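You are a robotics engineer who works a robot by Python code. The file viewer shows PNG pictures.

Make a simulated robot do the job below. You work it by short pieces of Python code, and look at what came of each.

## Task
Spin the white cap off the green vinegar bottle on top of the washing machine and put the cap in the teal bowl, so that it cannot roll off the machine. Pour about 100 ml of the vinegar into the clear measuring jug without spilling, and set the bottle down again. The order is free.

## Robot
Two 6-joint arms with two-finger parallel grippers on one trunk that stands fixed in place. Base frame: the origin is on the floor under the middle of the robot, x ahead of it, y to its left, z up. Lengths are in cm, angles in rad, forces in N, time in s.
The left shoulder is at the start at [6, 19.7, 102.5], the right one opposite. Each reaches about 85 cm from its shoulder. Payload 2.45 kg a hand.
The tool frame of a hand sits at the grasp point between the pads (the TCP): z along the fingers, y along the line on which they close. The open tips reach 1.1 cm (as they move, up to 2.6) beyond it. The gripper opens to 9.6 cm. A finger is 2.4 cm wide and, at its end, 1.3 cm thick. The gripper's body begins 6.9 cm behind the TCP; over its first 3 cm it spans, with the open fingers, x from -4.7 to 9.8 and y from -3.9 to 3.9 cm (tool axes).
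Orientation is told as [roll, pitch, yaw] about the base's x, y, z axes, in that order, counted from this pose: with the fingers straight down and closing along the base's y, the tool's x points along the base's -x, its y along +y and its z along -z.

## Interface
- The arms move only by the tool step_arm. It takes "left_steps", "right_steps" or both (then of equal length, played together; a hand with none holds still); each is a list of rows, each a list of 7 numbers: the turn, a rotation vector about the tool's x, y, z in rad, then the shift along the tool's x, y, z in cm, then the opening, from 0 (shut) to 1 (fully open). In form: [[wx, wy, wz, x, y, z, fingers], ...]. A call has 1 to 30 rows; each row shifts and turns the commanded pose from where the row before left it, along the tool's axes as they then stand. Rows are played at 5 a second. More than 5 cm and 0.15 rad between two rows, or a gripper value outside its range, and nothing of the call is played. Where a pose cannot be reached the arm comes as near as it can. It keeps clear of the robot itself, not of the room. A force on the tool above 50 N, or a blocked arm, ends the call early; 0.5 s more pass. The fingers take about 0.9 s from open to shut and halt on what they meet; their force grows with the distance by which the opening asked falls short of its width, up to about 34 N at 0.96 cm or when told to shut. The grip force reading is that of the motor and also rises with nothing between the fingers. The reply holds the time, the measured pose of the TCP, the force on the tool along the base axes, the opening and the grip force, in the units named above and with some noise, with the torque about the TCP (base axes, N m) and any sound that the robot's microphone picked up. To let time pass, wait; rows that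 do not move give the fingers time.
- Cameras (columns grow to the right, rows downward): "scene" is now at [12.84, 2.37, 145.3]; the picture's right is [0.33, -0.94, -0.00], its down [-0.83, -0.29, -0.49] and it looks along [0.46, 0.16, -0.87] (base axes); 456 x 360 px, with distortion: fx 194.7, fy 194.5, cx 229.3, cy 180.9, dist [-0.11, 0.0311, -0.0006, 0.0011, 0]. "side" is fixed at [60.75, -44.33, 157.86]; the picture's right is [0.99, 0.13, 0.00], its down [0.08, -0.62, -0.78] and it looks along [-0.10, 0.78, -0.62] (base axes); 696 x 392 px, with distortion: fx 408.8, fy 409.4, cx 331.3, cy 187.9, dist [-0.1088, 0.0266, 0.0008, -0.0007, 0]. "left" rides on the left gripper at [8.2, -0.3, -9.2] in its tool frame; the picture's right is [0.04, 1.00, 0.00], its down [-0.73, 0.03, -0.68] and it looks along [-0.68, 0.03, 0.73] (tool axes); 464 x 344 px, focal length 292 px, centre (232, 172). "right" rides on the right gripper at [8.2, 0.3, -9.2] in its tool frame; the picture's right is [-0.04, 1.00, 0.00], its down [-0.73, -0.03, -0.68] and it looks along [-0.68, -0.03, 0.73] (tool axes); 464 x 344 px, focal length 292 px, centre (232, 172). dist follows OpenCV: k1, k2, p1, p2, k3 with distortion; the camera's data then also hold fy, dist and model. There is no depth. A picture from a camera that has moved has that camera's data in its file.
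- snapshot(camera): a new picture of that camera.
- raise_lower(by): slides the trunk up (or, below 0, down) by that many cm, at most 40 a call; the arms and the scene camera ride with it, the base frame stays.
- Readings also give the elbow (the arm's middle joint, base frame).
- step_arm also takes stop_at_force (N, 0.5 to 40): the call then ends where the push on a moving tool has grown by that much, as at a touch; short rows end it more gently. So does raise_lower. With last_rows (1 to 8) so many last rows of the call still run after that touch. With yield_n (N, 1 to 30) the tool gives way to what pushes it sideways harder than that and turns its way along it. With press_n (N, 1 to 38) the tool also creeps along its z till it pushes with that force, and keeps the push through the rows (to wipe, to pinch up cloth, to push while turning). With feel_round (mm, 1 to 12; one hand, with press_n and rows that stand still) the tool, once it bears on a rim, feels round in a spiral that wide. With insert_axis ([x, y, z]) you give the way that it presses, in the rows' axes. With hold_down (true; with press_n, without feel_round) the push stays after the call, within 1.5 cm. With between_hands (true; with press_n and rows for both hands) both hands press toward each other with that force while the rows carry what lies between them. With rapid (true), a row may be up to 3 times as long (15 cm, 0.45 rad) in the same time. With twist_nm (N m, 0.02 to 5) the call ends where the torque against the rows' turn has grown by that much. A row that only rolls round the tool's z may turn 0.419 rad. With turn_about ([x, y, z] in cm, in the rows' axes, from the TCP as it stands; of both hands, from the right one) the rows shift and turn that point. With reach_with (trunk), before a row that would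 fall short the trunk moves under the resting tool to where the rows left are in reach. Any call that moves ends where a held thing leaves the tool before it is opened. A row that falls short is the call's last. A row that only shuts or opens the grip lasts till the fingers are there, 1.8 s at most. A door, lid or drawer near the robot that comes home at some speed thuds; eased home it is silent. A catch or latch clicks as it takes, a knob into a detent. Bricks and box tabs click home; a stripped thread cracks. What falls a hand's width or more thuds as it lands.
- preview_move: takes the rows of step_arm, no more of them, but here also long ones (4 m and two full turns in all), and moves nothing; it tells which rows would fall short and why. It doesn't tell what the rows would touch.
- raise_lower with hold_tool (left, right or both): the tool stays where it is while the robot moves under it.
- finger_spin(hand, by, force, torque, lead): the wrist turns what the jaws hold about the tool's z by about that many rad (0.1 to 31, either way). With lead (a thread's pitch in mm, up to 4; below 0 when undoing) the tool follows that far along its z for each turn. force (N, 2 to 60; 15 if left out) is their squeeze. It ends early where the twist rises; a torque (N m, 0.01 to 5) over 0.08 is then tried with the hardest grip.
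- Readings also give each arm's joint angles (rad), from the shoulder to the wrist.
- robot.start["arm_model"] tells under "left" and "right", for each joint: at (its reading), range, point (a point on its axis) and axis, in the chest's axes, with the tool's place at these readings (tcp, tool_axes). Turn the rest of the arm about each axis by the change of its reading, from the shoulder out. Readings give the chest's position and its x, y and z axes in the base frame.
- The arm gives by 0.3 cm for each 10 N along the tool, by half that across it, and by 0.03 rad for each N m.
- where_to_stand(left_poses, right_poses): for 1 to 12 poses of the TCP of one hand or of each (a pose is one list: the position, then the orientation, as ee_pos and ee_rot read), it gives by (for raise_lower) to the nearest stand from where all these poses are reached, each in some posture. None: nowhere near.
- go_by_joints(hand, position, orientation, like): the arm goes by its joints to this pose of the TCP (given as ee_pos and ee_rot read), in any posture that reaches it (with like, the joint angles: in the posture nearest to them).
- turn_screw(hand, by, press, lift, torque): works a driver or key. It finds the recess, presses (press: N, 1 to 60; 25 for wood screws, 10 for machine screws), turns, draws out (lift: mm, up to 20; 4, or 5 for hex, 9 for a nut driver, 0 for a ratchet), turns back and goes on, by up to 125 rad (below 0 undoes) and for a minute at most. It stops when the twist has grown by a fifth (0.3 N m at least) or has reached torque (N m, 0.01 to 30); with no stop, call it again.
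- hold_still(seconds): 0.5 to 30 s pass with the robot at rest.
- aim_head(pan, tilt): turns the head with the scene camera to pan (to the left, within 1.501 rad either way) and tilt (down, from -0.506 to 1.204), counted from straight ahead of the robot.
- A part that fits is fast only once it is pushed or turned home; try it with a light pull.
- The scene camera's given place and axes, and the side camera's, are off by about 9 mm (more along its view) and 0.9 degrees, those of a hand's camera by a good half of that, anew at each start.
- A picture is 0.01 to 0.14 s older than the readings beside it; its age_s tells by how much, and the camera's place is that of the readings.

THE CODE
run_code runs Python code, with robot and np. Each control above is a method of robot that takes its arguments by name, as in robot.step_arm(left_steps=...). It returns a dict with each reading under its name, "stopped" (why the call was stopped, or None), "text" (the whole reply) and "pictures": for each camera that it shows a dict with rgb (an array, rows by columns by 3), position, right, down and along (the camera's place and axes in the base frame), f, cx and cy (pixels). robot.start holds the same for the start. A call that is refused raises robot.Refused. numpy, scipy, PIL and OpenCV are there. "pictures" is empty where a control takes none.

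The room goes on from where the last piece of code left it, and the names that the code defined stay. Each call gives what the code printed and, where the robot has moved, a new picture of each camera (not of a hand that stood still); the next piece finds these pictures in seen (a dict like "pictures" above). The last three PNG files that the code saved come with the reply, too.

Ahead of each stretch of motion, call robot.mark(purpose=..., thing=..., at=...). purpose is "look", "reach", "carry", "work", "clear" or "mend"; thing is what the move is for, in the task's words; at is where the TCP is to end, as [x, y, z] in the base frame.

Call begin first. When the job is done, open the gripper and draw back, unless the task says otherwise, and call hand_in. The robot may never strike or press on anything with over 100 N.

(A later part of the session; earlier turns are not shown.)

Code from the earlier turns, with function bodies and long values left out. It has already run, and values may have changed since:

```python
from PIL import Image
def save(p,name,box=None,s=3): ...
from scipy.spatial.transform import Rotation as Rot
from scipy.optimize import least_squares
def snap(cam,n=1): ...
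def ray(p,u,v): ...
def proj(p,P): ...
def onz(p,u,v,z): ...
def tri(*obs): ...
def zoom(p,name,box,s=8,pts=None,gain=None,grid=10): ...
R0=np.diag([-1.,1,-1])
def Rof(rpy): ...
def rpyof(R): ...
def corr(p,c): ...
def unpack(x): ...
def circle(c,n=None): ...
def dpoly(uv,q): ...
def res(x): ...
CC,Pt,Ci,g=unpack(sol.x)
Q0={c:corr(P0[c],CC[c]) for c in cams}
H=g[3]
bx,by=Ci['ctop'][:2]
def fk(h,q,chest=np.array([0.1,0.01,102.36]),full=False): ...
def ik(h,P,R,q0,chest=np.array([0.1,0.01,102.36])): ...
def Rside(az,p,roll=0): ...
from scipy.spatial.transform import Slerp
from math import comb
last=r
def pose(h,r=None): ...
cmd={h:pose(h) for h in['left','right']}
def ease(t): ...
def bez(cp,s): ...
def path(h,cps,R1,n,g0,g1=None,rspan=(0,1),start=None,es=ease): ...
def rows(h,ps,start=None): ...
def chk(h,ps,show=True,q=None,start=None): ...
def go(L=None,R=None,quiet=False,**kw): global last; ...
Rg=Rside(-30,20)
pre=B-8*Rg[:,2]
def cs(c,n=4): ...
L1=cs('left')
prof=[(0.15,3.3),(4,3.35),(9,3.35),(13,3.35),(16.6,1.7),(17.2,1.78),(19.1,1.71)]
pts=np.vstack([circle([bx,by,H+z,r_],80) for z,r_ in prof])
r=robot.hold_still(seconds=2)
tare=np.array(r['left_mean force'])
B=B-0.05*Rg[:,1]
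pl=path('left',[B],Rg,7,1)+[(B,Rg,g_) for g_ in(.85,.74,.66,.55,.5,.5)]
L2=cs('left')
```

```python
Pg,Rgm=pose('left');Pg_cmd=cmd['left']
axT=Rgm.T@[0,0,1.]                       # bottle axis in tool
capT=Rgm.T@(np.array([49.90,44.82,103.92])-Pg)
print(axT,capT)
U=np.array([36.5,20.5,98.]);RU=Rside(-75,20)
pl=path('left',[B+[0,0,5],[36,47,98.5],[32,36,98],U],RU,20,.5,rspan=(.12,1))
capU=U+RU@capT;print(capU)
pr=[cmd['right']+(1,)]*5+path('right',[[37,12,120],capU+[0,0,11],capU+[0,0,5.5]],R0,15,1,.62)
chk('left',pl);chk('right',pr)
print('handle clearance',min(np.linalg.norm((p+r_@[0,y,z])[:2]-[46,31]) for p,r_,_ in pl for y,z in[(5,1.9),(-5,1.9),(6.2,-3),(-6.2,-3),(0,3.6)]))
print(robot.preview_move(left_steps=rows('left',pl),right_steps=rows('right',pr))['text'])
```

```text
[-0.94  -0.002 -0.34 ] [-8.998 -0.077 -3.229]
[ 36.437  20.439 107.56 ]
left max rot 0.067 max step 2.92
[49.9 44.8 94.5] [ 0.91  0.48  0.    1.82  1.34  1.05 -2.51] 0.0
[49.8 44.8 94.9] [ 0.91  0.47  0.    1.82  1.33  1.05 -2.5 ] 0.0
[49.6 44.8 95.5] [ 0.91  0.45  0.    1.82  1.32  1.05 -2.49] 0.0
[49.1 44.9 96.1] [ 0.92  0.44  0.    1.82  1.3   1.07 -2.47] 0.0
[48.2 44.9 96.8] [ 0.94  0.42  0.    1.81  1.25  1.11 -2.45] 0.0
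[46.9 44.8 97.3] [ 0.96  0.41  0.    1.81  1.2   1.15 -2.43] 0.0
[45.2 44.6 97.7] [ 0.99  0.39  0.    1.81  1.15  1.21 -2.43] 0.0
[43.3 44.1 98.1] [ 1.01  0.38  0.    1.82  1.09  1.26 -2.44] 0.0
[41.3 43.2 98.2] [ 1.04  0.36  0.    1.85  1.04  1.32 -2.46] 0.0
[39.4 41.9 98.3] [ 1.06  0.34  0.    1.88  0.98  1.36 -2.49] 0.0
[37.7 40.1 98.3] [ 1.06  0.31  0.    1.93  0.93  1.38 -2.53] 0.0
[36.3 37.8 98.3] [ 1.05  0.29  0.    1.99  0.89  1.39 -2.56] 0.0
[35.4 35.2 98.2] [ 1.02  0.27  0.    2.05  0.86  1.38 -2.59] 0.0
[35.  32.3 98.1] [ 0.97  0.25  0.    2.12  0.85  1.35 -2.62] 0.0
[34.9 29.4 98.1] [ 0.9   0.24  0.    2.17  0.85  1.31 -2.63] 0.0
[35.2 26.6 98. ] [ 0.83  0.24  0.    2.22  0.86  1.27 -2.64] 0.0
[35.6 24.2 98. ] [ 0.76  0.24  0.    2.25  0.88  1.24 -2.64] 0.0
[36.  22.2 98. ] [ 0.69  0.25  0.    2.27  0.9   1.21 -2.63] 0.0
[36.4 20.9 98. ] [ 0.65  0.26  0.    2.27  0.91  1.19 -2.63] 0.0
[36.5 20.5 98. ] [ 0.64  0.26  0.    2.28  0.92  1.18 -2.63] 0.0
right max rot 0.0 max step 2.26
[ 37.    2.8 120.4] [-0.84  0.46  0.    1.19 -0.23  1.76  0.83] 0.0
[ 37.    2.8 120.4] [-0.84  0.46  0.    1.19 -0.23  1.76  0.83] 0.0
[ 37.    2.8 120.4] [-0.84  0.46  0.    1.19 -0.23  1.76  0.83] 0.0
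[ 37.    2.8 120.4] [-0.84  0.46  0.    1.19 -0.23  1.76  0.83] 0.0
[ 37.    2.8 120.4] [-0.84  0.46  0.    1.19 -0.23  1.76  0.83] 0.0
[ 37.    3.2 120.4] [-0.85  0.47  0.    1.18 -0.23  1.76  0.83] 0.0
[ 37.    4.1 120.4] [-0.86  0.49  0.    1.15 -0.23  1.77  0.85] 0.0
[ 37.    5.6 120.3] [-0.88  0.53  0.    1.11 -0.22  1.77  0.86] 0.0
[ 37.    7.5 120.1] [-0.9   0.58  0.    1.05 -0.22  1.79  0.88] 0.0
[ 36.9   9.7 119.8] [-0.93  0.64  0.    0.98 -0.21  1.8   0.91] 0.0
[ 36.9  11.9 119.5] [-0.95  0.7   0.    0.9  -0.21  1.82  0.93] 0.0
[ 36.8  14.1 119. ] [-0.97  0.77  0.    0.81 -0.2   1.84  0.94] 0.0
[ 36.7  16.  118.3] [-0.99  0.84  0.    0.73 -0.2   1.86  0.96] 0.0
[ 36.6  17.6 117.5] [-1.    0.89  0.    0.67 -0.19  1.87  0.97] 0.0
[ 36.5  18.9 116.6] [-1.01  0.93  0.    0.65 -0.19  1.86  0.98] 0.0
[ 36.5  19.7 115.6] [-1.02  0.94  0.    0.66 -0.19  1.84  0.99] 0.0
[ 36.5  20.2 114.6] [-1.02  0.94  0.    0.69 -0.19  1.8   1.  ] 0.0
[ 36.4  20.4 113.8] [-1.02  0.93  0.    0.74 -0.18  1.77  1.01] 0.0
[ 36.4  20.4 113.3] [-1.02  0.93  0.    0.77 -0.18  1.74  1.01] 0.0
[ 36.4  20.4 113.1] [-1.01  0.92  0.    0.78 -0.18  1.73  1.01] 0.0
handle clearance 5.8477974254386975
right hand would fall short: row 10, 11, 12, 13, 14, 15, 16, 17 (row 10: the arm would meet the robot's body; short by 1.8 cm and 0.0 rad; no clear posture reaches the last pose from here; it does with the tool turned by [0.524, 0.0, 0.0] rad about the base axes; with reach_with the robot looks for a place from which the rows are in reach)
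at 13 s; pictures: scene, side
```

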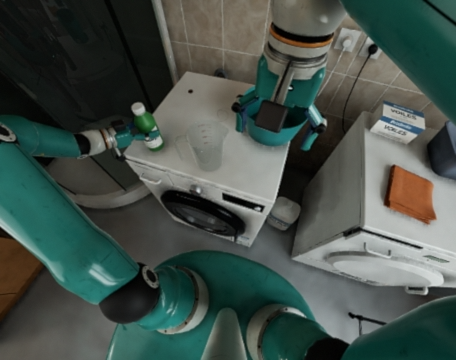

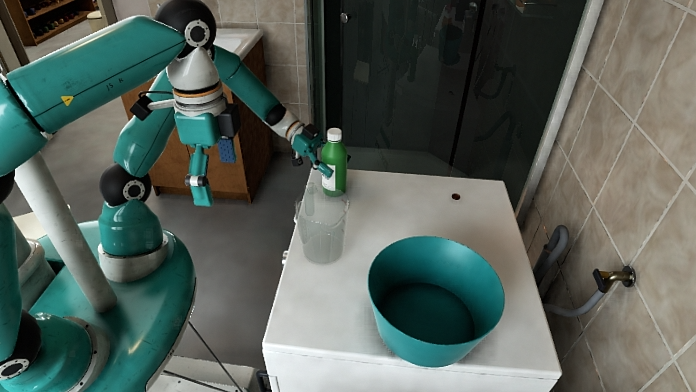

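```python
for x in [36,40,44,48]:
    for y in [6,9,12,15]:
        ps=[(np.array([x,y,114.]),R0,.6),(np.array([x,y,106.]),R0,.6)]
        print(x,y,robot.preview_move(right_steps=rows('right',ps))['text'][:130])
```

```text
36 6 every row is in reach
36 9 every row is in reach
36 12 right hand would fall short: row 1, 2 (row 1: the arm would meet the robot's body; short by 2.6 cm and 0.0 rad; no clear posture r
36 15 right hand would fall short: row 1, 2 (row 1: the arm would meet the robot's body; short by 6.5 cm and 0.0 rad; no clear posture r
40 6 every row is in reach
40 9 right hand would fall short: row 1 (row 1: the arm would meet the robot's body; short by 0.7 cm and 0.0 rad; another posture of th
40 12 right hand would fall short: row 1, 2 (row 1: the arm would meet the robot's body; short by 4.7 cm and 0.0 rad; no clear posture r
40 15 right hand would fall short: row 1, 2 (row 1: the arm would meet the robot's body; short by 7.9 cm and 0.0 rad; no clear posture r
44 6 every row is in reach
44 9 right hand would fall short: row 1, 2 (row 1: the arm would meet the robot's body; short by 2.9 cm and 0.0 rad; another posture of
44 12 right hand would fall short: row 1, 2 (row 1: the arm would meet the robot's body; short by 6.7 cm and 0.0 rad; no clear posture r
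44 15 right hand would fall short: row 1, 2 (row 1: the arm would meet the robot's body; short by 9.7 cm and 0.0 rad; no clear posture r
48 6 every row is in reach
48 9 right hand would fall short: row 1, 2 (row 1: the arm would meet the robot's body; short by 5.2 cm and 0.0 rad; another posture of
48 12 right hand would fall short: row 1, 2 (row 1: the arm would meet the robot's body; short by 8.9 cm and 0.0 rad; no clear posture r
48 15 right hand would fall short: row 1, 2 (row 1: the arm would meet the robot's body; short by 11.8 cm and 0.0 rad; no clear posture
at 13 s; pictures: scene, side
```

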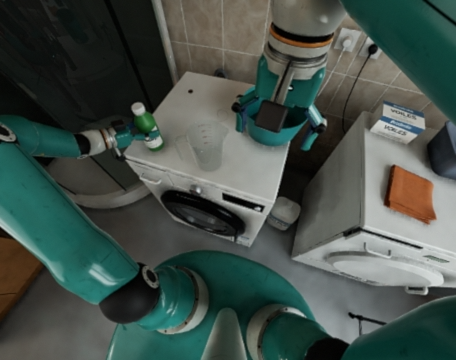

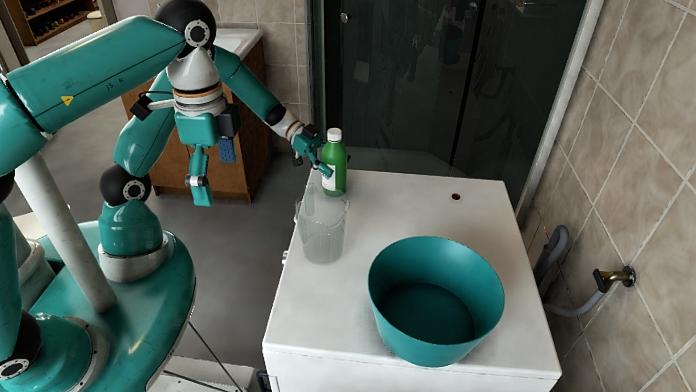

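```python
U=np.array([37.5,6.5,98.5]);RU=Rside(-80,20)
pl=path('left',[B+[0,0,6],[34,48,99],[31,32,98.5],U],RU,24,.5,rspan=(.1,.9))
capU=U+RU@capT;print(capU)
pr=[cmd['right']+(1,)]*14+path('right',[capU+[0,0,11],capU+[0,0,5.5]],R0,10,1,.62)
chk('left',pl);chk('right',pr,False)
for c in([46,31],[50,22.3]): print('clearance',min(np.linalg.norm((p+r_@[0,y,z])[:2]-c) for p,r_,_ in pl for y,z in[(5,1.9),(-5,1.9),(6.2,-3),(-6.2,-3),(0,3.6)]))
print(robot.preview_move(left_steps=rows('left',pl),right_steps=rows('right',pr))['text'])
ext=[(np.array([37,20,104.]),Rside(-80,20,-40),.5),(np.array([38.3,20.2,103.]),Rside(-80,20,-95),.5)]
Rb=Rside(15,60)
extr=[(np.array([55,4,110.]),Rside(10,75),.3),(np.array([72,4,88.]),Rb,.3)]
print(robot.preview_move(left_steps=rows('left',pl+ext),right_steps=rows('right',pr+extr))['text'])
```

```text
[ 37.432   6.444 108.06 ]
left max rot 0.068 max step 3.87
[49.9 44.8 94.5] [ 0.91  0.48  0.    1.82  1.34  1.05 -2.51] 0.0
[49.9 44.8 94.9] [ 0.91  0.47  0.    1.82  1.33  1.05 -2.5 ] 0.0
[49.7 44.8 95.4] [ 0.91  0.46  0.    1.82  1.32  1.05 -2.49] 0.0
[49.4 44.9 95.9] [ 0.92  0.45  0.    1.81  1.3   1.07 -2.47] 0.0
[48.9 44.9 96.6] [ 0.93  0.44  0.    1.8   1.26  1.1  -2.44] 0.0
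[48.  44.9 97.2] [ 0.94  0.43  0.    1.78  1.21  1.14 -2.42] 0.0
[46.8 44.9 97.7] [ 0.96  0.42  0.    1.77  1.16  1.19 -2.4 ] 0.0
[45.3 44.7 98.2] [ 0.98  0.41  0.    1.76  1.11  1.25 -2.4 ] 0.0
[43.7 44.2 98.5] [ 1.    0.4   0.    1.76  1.05  1.31 -2.4 ] 0.0
[41.9 43.4 98.7] [ 1.02  0.38  0.    1.78  1.    1.36 -2.42] 0.0
[40.1 42.1 98.9] [ 1.03  0.36  0.    1.81  0.95  1.4  -2.45] 0.0
[38.4 40.4 98.9] [ 1.03  0.34  0.    1.85  0.9   1.43 -2.49] 0.0
[37.  38.1 98.9] [ 1.02  0.31  0.    1.92  0.86  1.43 -2.52] 0.0
[35.9 35.4 98.8] [ 0.99  0.28  0.    1.99  0.83  1.42 -2.56] 0.0
[35.1 32.2 98.8] [ 0.94  0.26  0.    2.07  0.81  1.39 -2.59] 0.0
[34.7 28.6 98.7] [ 0.87  0.23  0.    2.16  0.81  1.34 -2.61] 0.0
[34.6 24.8 98.6] [ 0.78  0.22  0.    2.24  0.84  1.28 -2.62] 0.0
[34.9 20.9 98.6] [ 0.67  0.22  0.    2.3   0.89  1.21 -2.63] 0.0
[35.3 17.2 98.5] [ 0.56  0.23  0.    2.35  0.95  1.13 -2.64] 0.0
[35.9 13.7 98.5] [ 0.44  0.25  0.    2.39  1.03  1.07 -2.66] 0.0
[36.5 10.8 98.5] [ 0.34  0.28  0.    2.4   1.12  1.02 -2.67] 0.0
[37.   8.5 98.5] [ 0.27  0.3   0.    2.41  1.19  0.97 -2.69] 0.0
[37.4  7.  98.5] [ 0.22  0.31  0.    2.42  1.25  0.95 -2.7 ] 0.0
[37.5  6.5 98.5] [ 0.2   0.32  0.    2.42  1.27  0.94 -2.71] 0.0
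right max rot 0.0 max step 1.21
clearance 5.820971899573948
clearance 9.299667245276664
every row is in reach
every row is in reach
at 13 s; pictures: scene, side
```

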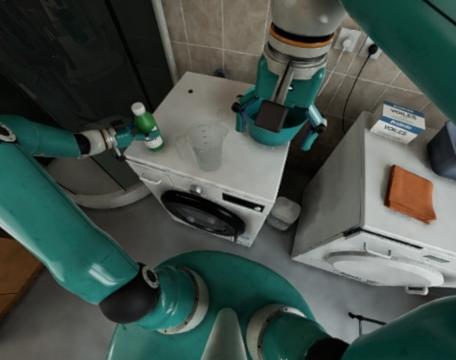

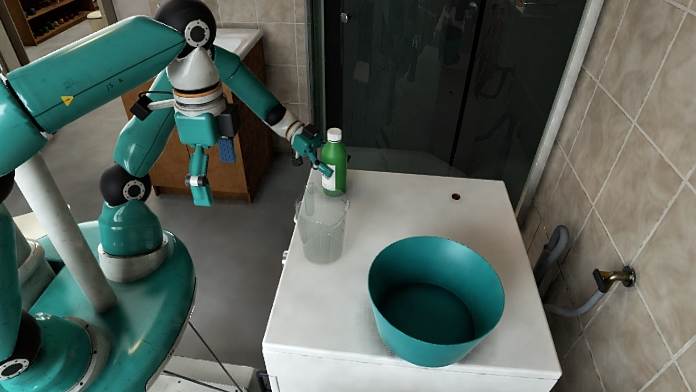

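```python
robot.mark(purpose='carry',thing='green vinegar bottle',at=U.tolist())
go(L=pl,R=pr)
r=robot.hold_still(seconds=2);last=r;W0=np.array(r['left_mean force']);print('W0',W0,r['left_ft_torque'],r['right_mean force'])
def bottle_pts(prof=prof,n=60):
    P,R=pose('left');a=R@axT;top=P+R@capT;e1=np.cross(a,R[:,1]);e1/=np.linalg.norm(e1);e2=np.cross(a,e1)
    t=np.linspace(0,2*np.pi,n,endpoint=False)[:,None]
    return np.vstack([top+a*(z-19.1)+r_*(np.cos(t)*e1+np.sin(t)*e2) for z,r_ in prof])
R1=cs('right');zoom(R1,'a.png',(120,0,340,200),5,bottle_pts());
S1=cs('side');zoom(S1,'b.png',(160,150,360,340),5,bottle_pts());
L3=cs('left');zoom(L3,'c.png',(0,0,464,344),2,bottle_pts(),grid=20);
```

```text
left err [0.03 0.   0.14] [-0.    -0.001 -0.002]
right err [-0.16 -0.08  0.24] [-0.006 -0.     0.001]
None time_s: 19.1
left_ee_pos: [37.53, 6.5, 98.64]
left_ee_rot: [0.002, -1.222, -1.4]
left_wrist_force: [0.0, -0.1, -3.0]
left_ft_torque: [0.02, -0.03, 0.01]
left_grip_width: 6.66
left_grip_force: 33.2
left_joint angles: [0.197, 0.311, 0.0, 2.419, 1.265, 0.939, -2.704]
left_elbow: [19.39, 32.96, 130.71]
right_ee_pos: [37.27, 6.36, 113.8]
right_ee_rot: [-0.006, 0.0, 0.001]
right_wrist_force: [-0.6, 0.1, 0.0]
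right_ft_torque: [0.0, 0.0, 0.02]
right_grip_width: 6.04
right_grip_force: 0.0
right_joint angles: [-0.857, 0.51, 0.0, 1.358, -0.23, 1.548, 0.895]
right_elbow: [18.4, -15.76, 133.47]
left joints allow a turn about the tool's z of: [0.175, -5.585]
right joints allow a turn about the tool's z of: [2.094, -3.84]
trunk travel left (down, up): [-50.0, 9.0]
chest position: [0.11, 0.01, 102.36]
chest axes: [[1.0, 0.0, -0.0006], [0.0, 1.0, 0.0], [0.0006, 0.0, 1.0]]
head pan, tilt: [0.337, 1.063]
W0 [ 0.22  0.02 -3.17] [-0.01, -0.04, -0.01] [-0.1, -0.15, -0.08]
at 21 s; pictures: scene, right, left, side, a.png, b.png, c.png
```

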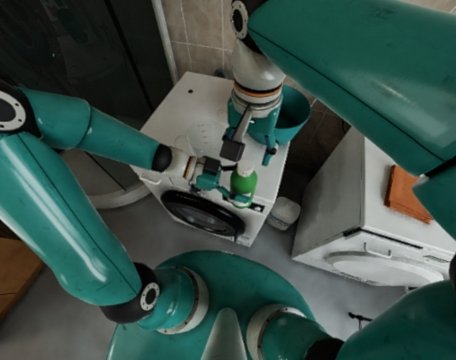

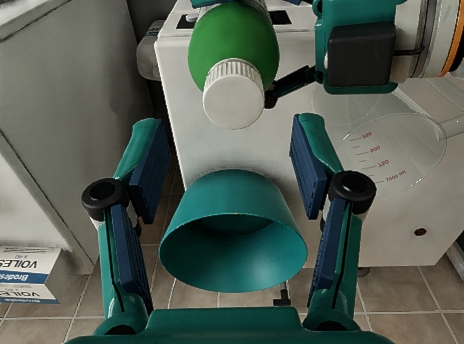

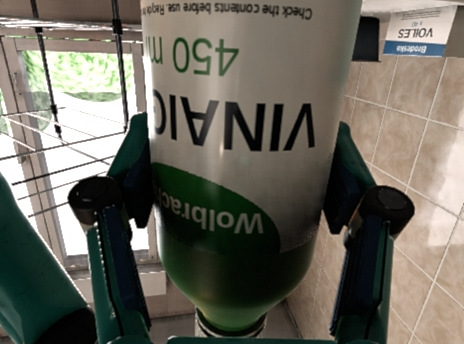

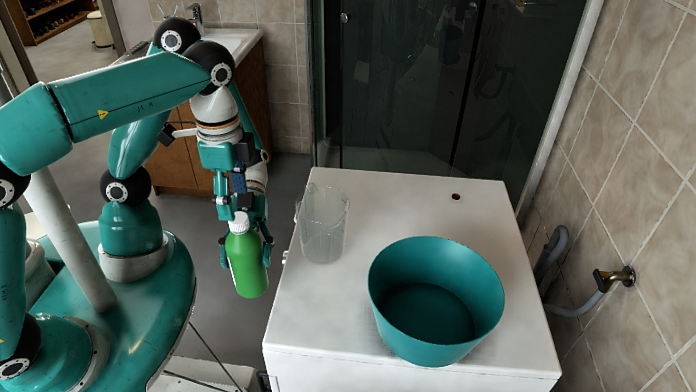

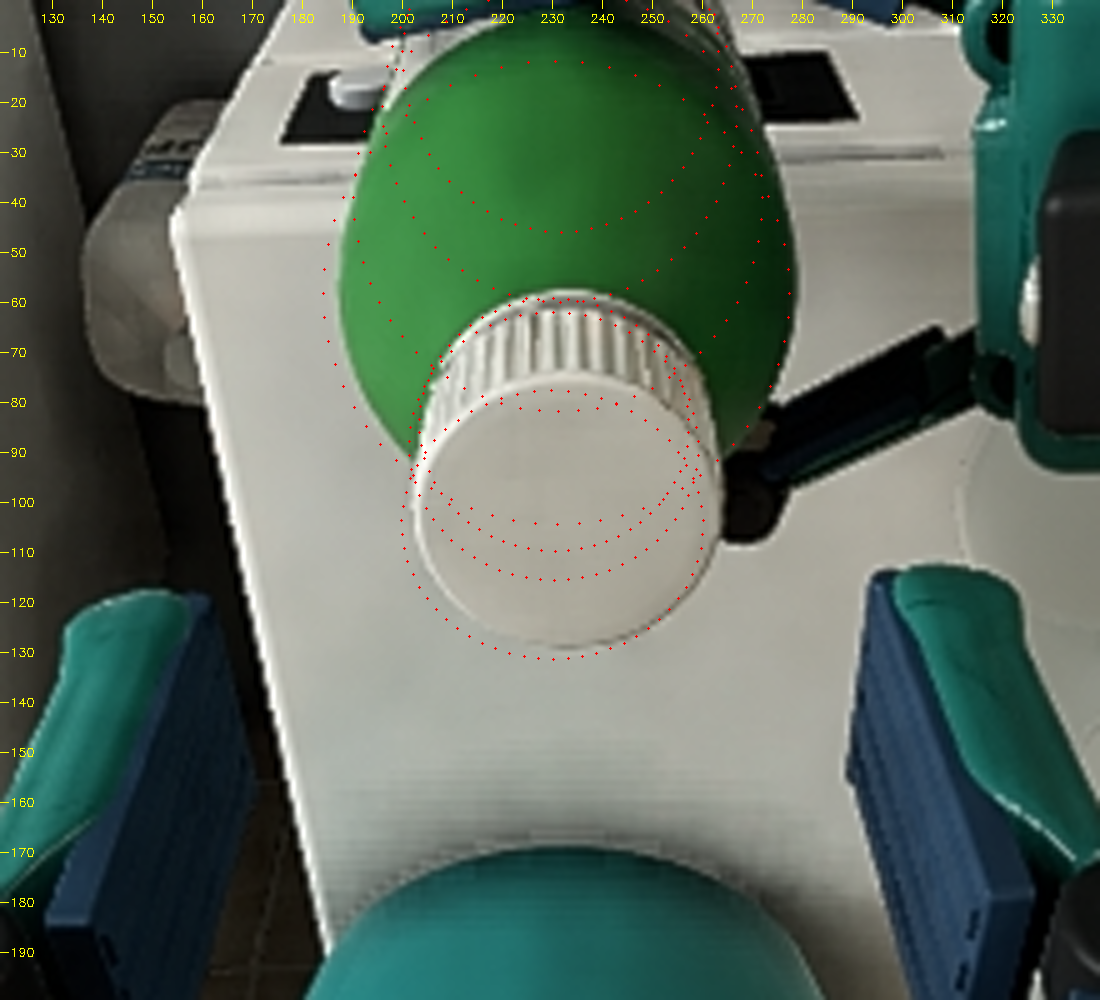

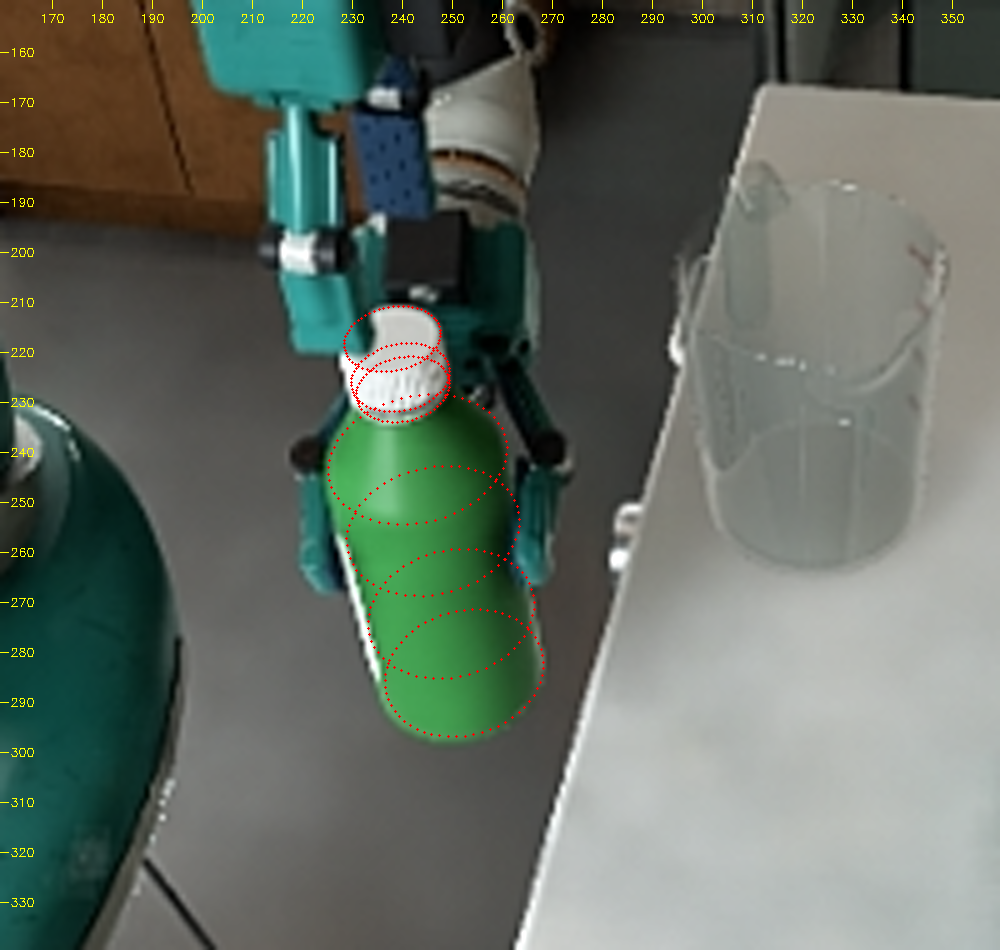

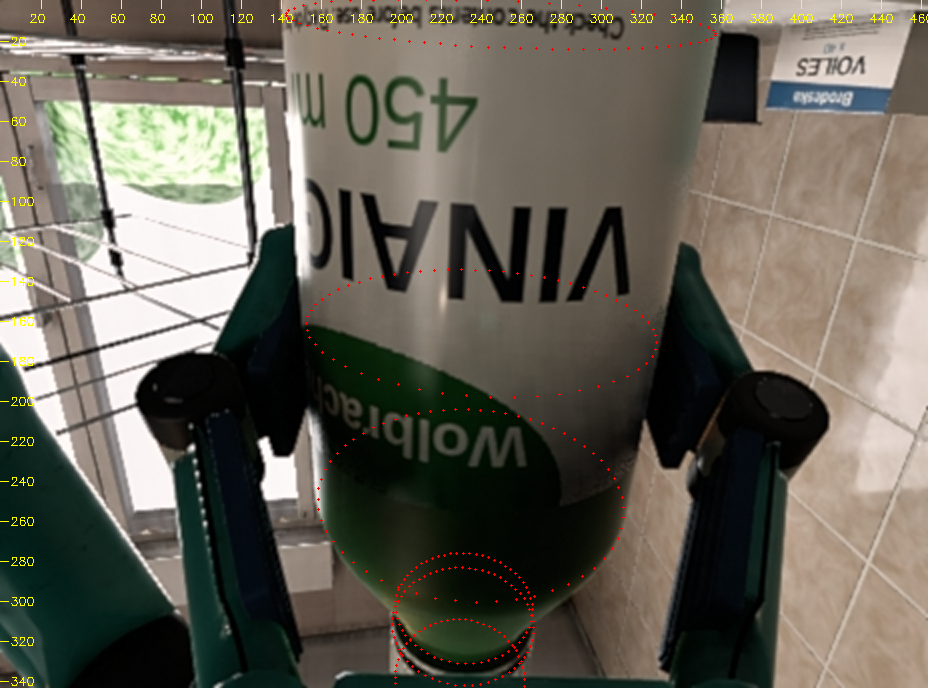

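```python
Pr,Rr=pose('right')
for uv,sy in[((161,119),-1),((170.5,157),-1),((294,114),1),((288.7,154),1)]:
    o,d=ray(R1,*uv);o=Rr.T@(o-Pr);d=Rr.T@d
    print(o+d*(sy*3.02-o[1])/d[1], o+d*((1.13 if uv[1]<130 else -1.13)-o[0])/d[0])
rim=[(202.7,100),(233,74),(263.7,99),(233,129.2),(211,82),(255,82),(254,121),(212,121)]
f=lambda x:[dpoly(proj(R1,circle([*x[:2],108.15,x[2]])),np.array(q)) for q in rim]
s=least_squares(f,[37.3,6.6,1.72]);print(s.x,s.fun)
print(tri((R1,*proj(R1,[*s.x[:2],108.15])[0]),(S1,238,217.3)))
Pl,Rl=pose('left');print(Pl+Rl@capT,Rl@axT,Pr,rpyof(Rr),cmd['right'][0])
```

```text
[ 1.112 -3.02   2.477] [ 1.13  -3.011  2.448]
[-1.236 -3.02   2.545] [-1.13  -2.981  2.416]
[1.373 3.02  2.07 ] [1.13  3.107 2.459]
[-0.994  3.02   2.175] [-1.13   3.057  2.339]
[37.292  6.629  1.731] [ 0.179  0.138 -0.045 -0.44  -0.261 -0.047  0.282  0.172]
(array([ 37.37 ,   6.625, 108.01 ]), [0.0016224400705036497, 0.0016224400705016938])
[ 37.455   6.446 108.2  ] [-0.002 -0.002  1.   ] [ 37.28   6.36 113.8 ] [-0.006  0.     0.001] [ 37.432   6.444 113.56 ]
at 21 s; pictures: none, as the robot has not moved
```

```python
tgt=np.array([37.33,6.61,109.3])
robot.mark(purpose='reach',thing='white cap',at=tgt.tolist())
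Rc=Rot.from_rotvec([0.004,0,0]).as_matrix()@R0
go(R=path('right',[cmd['right'][0]+tgt-Pr],Rc,6,.62,.5))
R2=cs('right');zoom(R2,'a.png',(120,60,340,260),5,bottle_pts());
S2=cs('side');zoom(S2,'b.png',(200,180,290,270),10,bottle_pts());
```

```text
right err [-0.05  0.01  0.2 ] [-0.002 -0.002 -0.   ]
None time_s: 22.6
left_ee_pos: [37.54, 6.5, 98.64]
left_ee_rot: [0.003, -1.221, -1.397]
left_wrist_force: [-0.7, -0.7, -3.1]
left_ft_torque: [0.01, -0.03, -0.01]
left_grip_width: 6.66
left_grip_force: 33.3
left_joint angles: [0.197, 0.311, 0.0, 2.419, 1.265, 0.939, -2.704]
left_elbow: [19.26, 32.9, 130.72]
right_ee_pos: [37.43, 6.7, 109.26]
right_ee_rot: [0.002, -0.002, 0.0]
right_wrist_force: [-0.1, -0.4, 0.2]
right_ft_torque: [-0.02, 0.05, 0.0]
right_grip_width: 4.74
right_grip_force: 0.1
right_joint angles: [-0.838, 0.511, 0.0, 1.51, -0.237, 1.388, 0.913]
right_elbow: [18.73, -15.71, 133.4]
right joints allow a turn about the tool's z of: [2.094, -3.84]
trunk travel left (down, up): [-50.0, 9.0]
chest position: [0.12, 0.02, 102.36]
chest axes: [[1.0, 0.0, -0.0008], [0.0, 1.0, -0.0001], [0.0008, 0.0001, 1.0]]
head pan, tilt: [0.337, 1.063]
at 23 s; pictures: scene, right, side, a.png, b.png
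```

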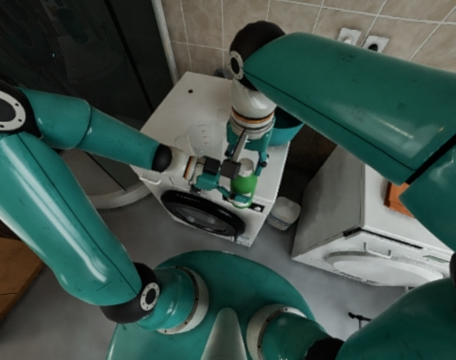

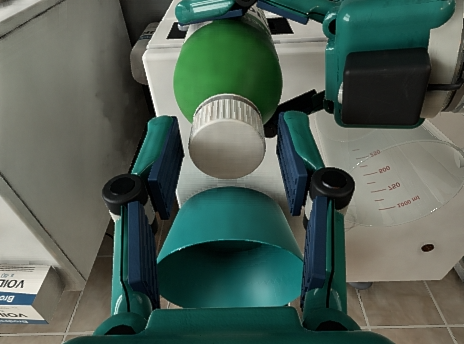

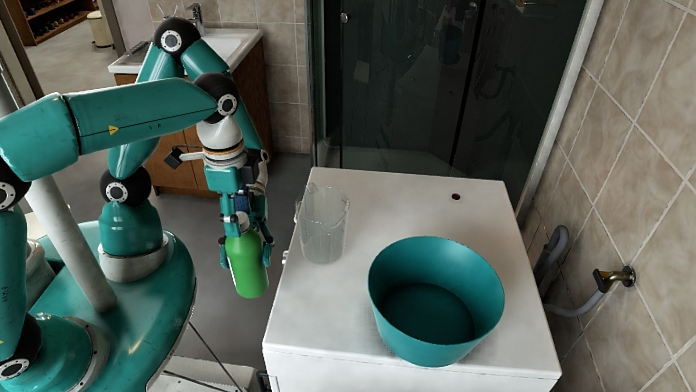

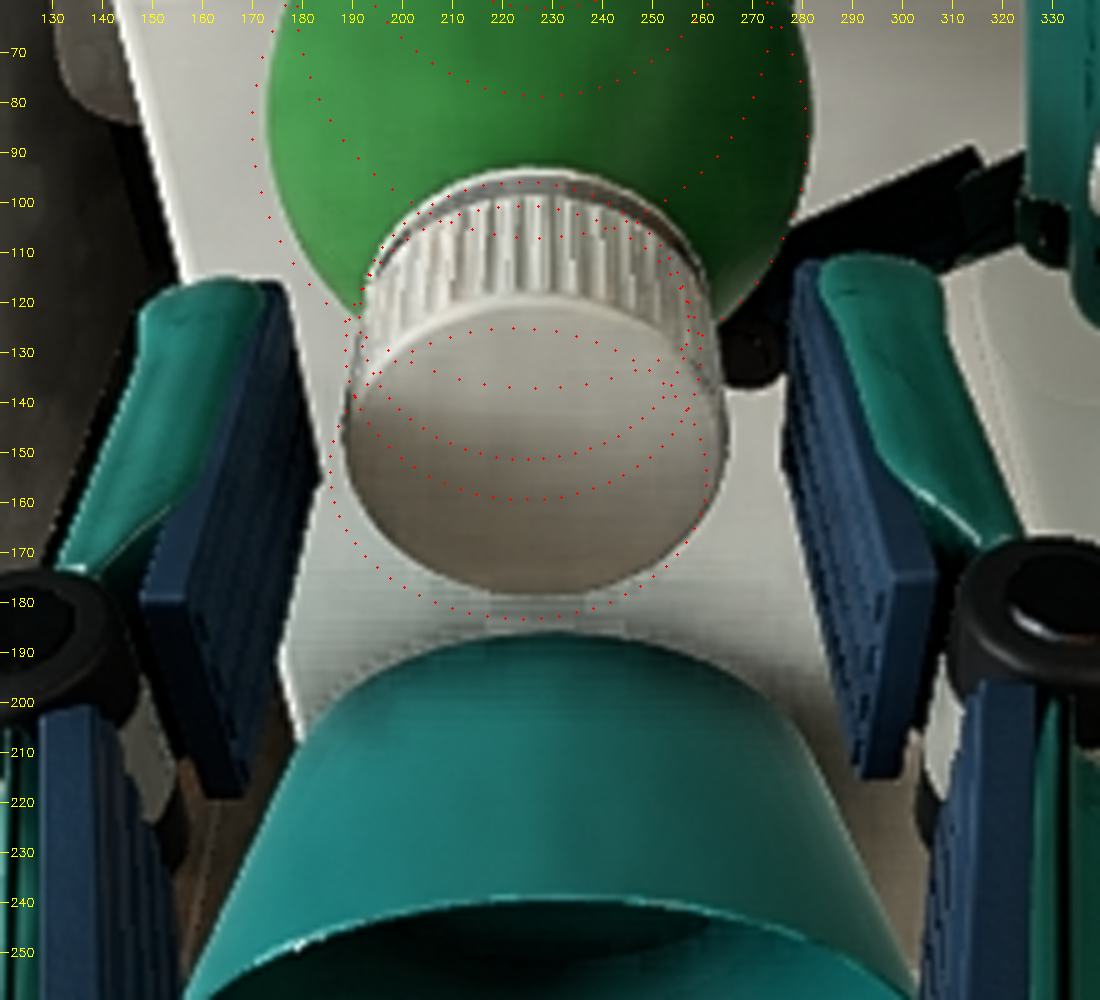

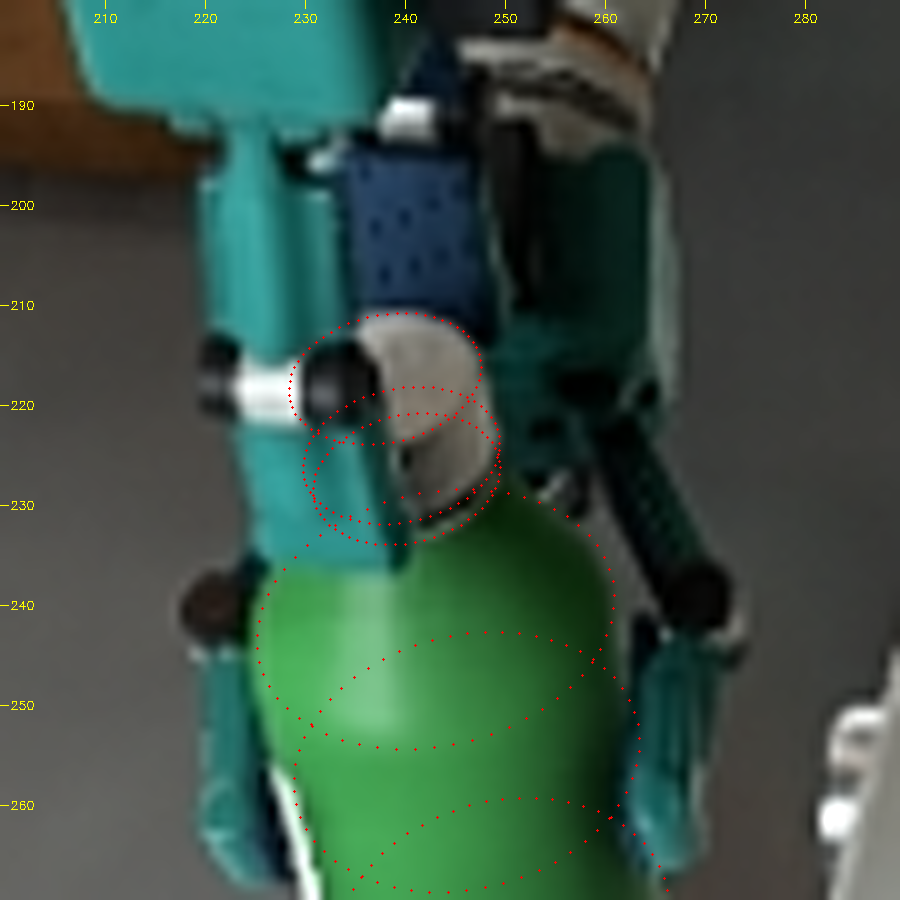

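```python
rim2=[(188.7,148),(226,118.5),(264.8,146),(227,178.6),(198,168),(256,167),(198,129),(254,128)]
f=lambda x:[dpoly(proj(R1,circle(x)),np.array(q)) for q in rim]+[dpoly(proj(R2,circle(x)),np.array(q)) for q in rim2]+list((proj(S1,x[:3])[0]-[238,217.3]))
s=least_squares(f,[37.3,6.6,108.1,1.72]);print(s.x,s.fun)
Pr,Rr=pose('right');d=np.clip(np.r_[s.x[:2]-Pr[:2],0],-.25,.25);print(d)
robot.mark(purpose='work',thing='white cap',at=(Pr+d+[0,0,.6]).tolist())
Pc=cmd['right'][0]+d
go(R=[(Pc,Rc,.42),(Pc,Rc,.33),(Pc,Rc,.24),(Pc,Rc,.24)])
print(last['right_grip_width'])
if 3.1<last['right_grip_width']<3.9 and np.linalg.norm(last['right_wrist_force'])<8:
    last=robot.finger_spin(hand='right',by=-3.0,force=30,torque=1.5,lead=-3);print(last['stopped'],last['text'])
```

```text
[ 37.43    6.606 107.865   1.758] [ 0.437  0.446 -0.414 -0.847  0.166 -0.075 -0.251  0.035 -0.152 -0.455
  0.102  0.013 -0.027  0.976 -0.134  0.046  0.415  0.689]
[-0.    -0.094  0.   ]
right err [-0.13 -0.15  0.12] [-0.002  0.    -0.001]
None time_s: 24.2
left_ee_pos: [37.53, 6.49, 98.64]
left_ee_rot: [0.006, -1.225, -1.401]
left_wrist_force: [-0.7, -0.1, -3.3]
left_mean force: [-0.38, -0.29, -2.86]
left_ft_torque: [0.01, 0.02, -0.02]
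left_grip_width: 6.66
left_grip_force: 32.9
left_joint angles: [0.197, 0.311, 0.0, 2.419, 1.265, 0.941, -2.704]
left_elbow: [19.43, 33.02, 130.31]
right_ee_pos: [37.35, 6.45, 109.18]
right_ee_rot: [0.002, 0.0, -0.001]
right_wrist_force: [-0.1, 0.3, 0.1]
right_mean force: [-0.19, 0.09, 0.2]
right_ft_torque: [0.02, -0.01, 0.03]
right_grip_width: 3.51
right_grip_force: 32.3
right_joint angles: [-0.836, 0.508, 0.0, 1.513, -0.236, 1.386, 0.911]
right_elbow: [18.76, -15.74, 133.24]
right joints allow a turn about the tool's z of: [2.094, -3.84]
trunk travel left (down, up): [-50.0, 9.0]
chest position: [0.12, 0.02, 102.36]
chest axes: [[1.0, 0.0, -0.0007], [0.0, 1.0, -0.0001], [0.0007, 0.0001, 1.0]]
head pan, tilt: [0.337, 1.063]
3.51
None time_s: 29.8
left_ee_pos: [37.53, 6.47, 98.64]
left_ee_rot: [0.003, -1.221, -1.397]
left_wrist_force: [0.7, -0.2, -2.8]
left_mean force: [0.11, -0.3, -2.13]
left_ft_torque: [0.0, 0.01, -0.01]
left_grip_width: 6.66
left_grip_force: 33.3
left_joint angles: [0.197, 0.311, 0.0, 2.419, 1.265, 0.939, -2.704]
left_elbow: [19.43, 33.02, 130.31]
right_ee_pos: [37.47, 6.41, 109.52]
right_ee_rot: [-0.012, 0.001, 2.999]
right_wrist_force: [0.3, -1.0, 0.0]
right_mean force: [0.23, 0.09, -0.76]
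right_ft_torque: [-0.01, 0.04, 0.0]
right_grip_width: 5.23
right_grip_force: 0.0
right_joint angles: [-0.834, 0.501, 0.0, 1.51, -0.232, 1.389, -2.096]
right_elbow: [19.01, -15.87, 133.43]
trunk travel left (down, up): [-50.0, 9.0]
chest position: [0.12, 0.02, 102.36]
chest axes: [[1.0, 0.0, -0.0007], [0.0, 1.0, -0.0001], [0.0007, 0.0001, 1.0]]
head pan, tilt: [0.337, 1.063]
fingers rolled: -3.002
strokes: 2
at 30 s; pictures: scene, right, side
```

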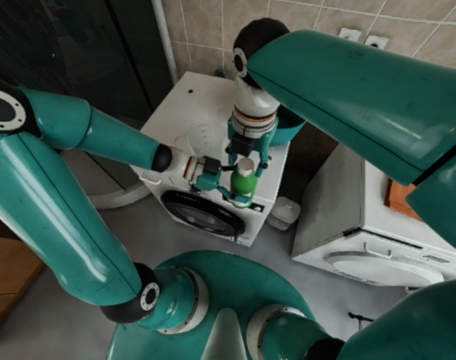

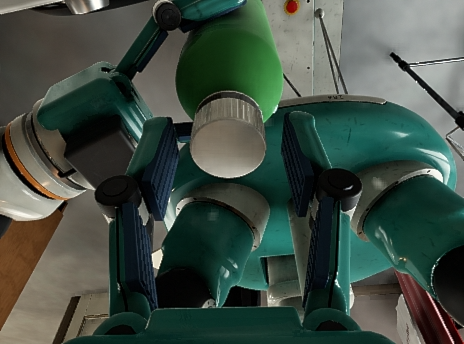

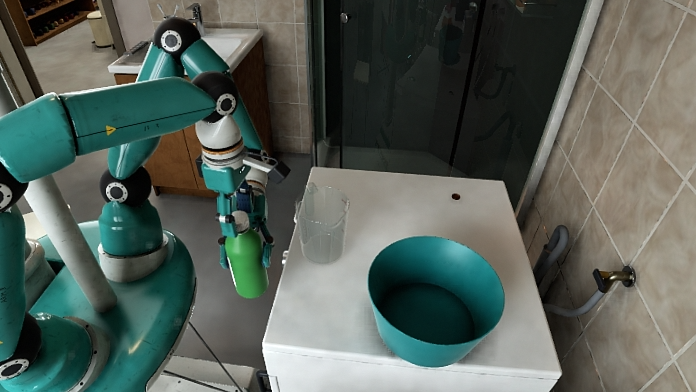

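```python
R3=cs('right');a=np.hstack([zoom(R2,None,(170,70,290,200),5),zoom(R3,None,(170,70,290,200),5)]);Image.fromarray(a).save('a.png')
L4=cs('left');a=np.hstack([zoom(L3,None,(120,0,360,344),3,grid=20),zoom(L4,None,(120,0,360,344),3,grid=20)]);Image.fromarray(a).save('b.png')
```

```text
at 30 s; pictures: a.png, b.png
```

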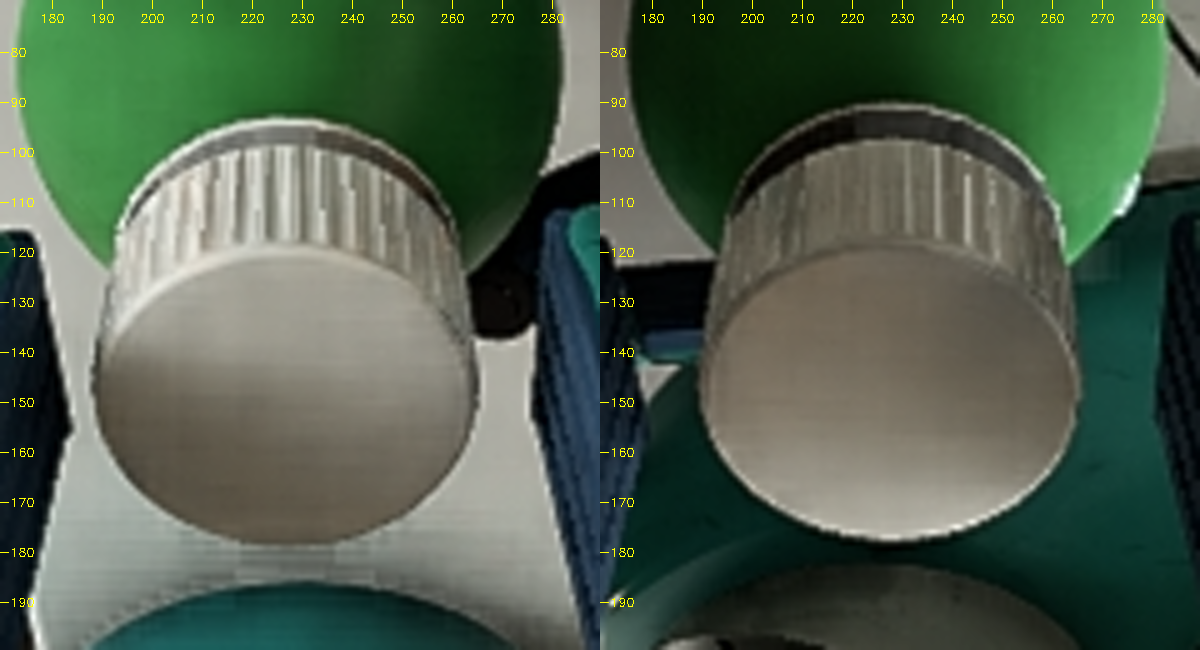

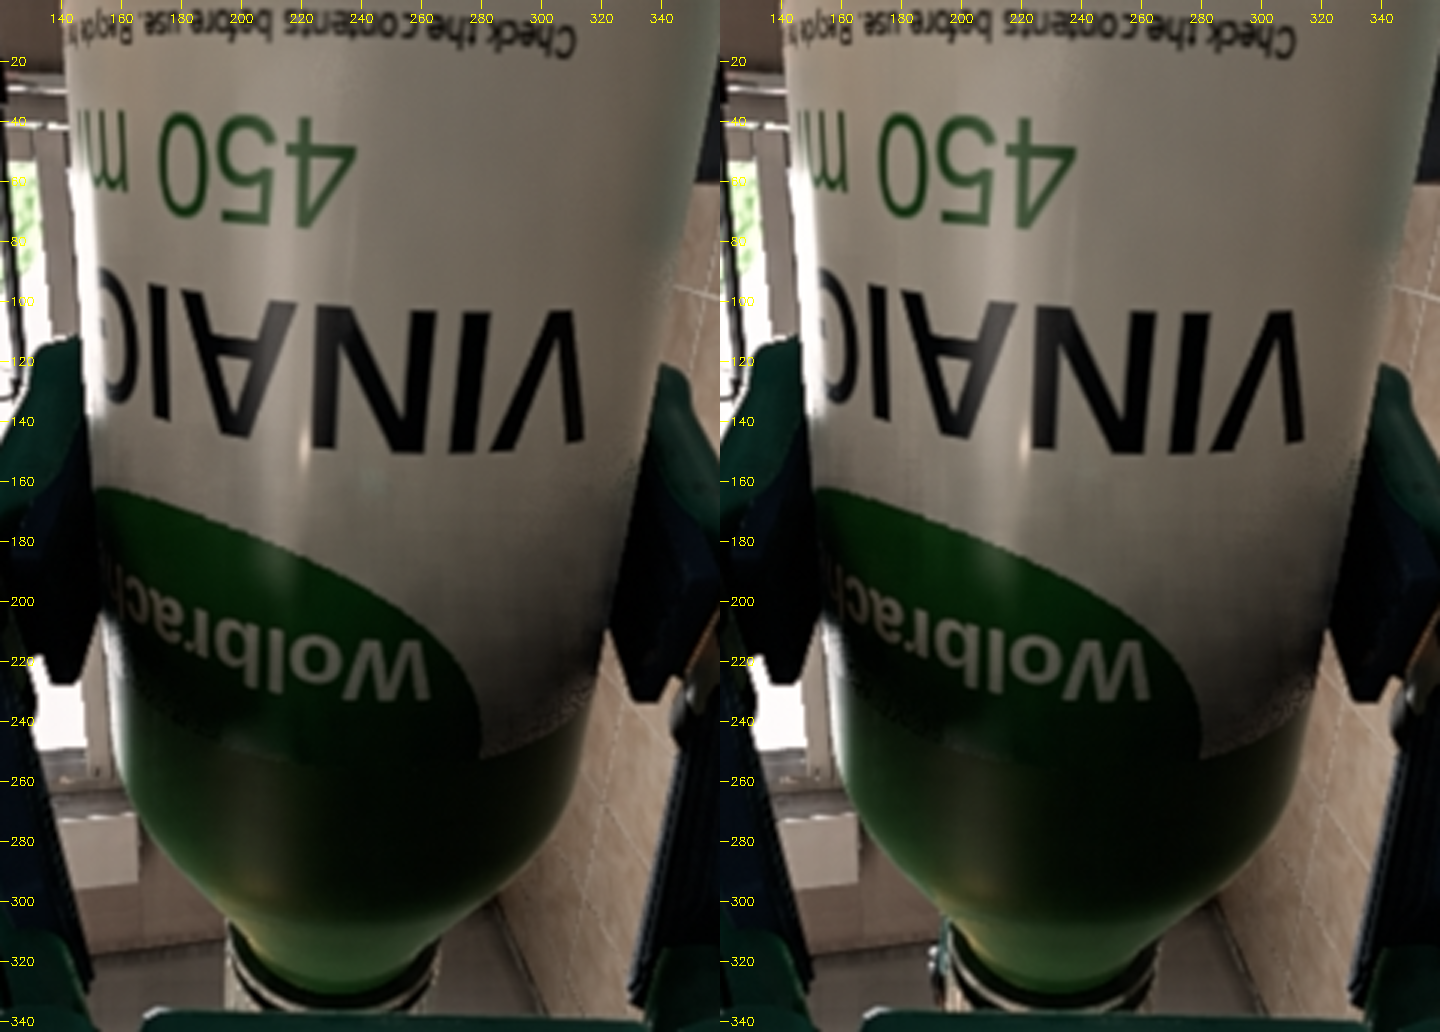

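```python
last=robot.finger_spin(hand='right',by=-16.0,force=25,torque=1.5,lead=-3);print(last['stopped'],last['text'])
R4=cs('right');a=np.hstack([zoom(R3,None,(170,50,290,200),5),zoom(R4,None,(170,50,290,200),5)]);Image.fromarray(a).save('a.png')
zoom(cs('side'),'b.png',(200,180,290,270),10);
```

```text
it has come off its thread and is still held time_s: 40.3
left_ee_pos: [37.53, 6.46, 98.65]
left_ee_rot: [0.001, -1.221, -1.397]
left_wrist_force: [-0.2, 0.2, -3.6]
left_ft_torque: [-0.01, 0.03, -0.03]
left_grip_width: 6.66
left_grip_force: 33.1
left_joint angles: [0.195, 0.311, 0.0, 2.419, 1.265, 0.939, -2.702]
left_elbow: [19.33, 32.67, 130.37]
right_ee_pos: [37.46, 6.35, 110.26]
right_ee_rot: [-0.007, 0.006, -2.756]
right_wrist_force: [-0.3, -0.7, -0.1]
right_ft_torque: [0.03, -0.01, 0.0]
right_grip_width: 3.52
right_grip_force: 33.3
right_joint angles: [-0.834, 0.501, 0.0, 1.485, -0.23, 1.414, -2.627]
right_elbow: [18.87, -15.98, 133.54]
trunk travel left (down, up): [-50.0, 9.0]
chest position: [0.11, 0.01, 102.36]
chest axes: [[1.0, 0.0, -0.0006], [0.0, 1.0, 0.0], [0.0006, 0.0, 1.0]]
head pan, tilt: [0.337, 1.063]
fingers rolled: -3.665
strokes: 2
stopped: it has come off its thread and is still held
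at 40 s; pictures: scene, right, side, a.png, b.png
```

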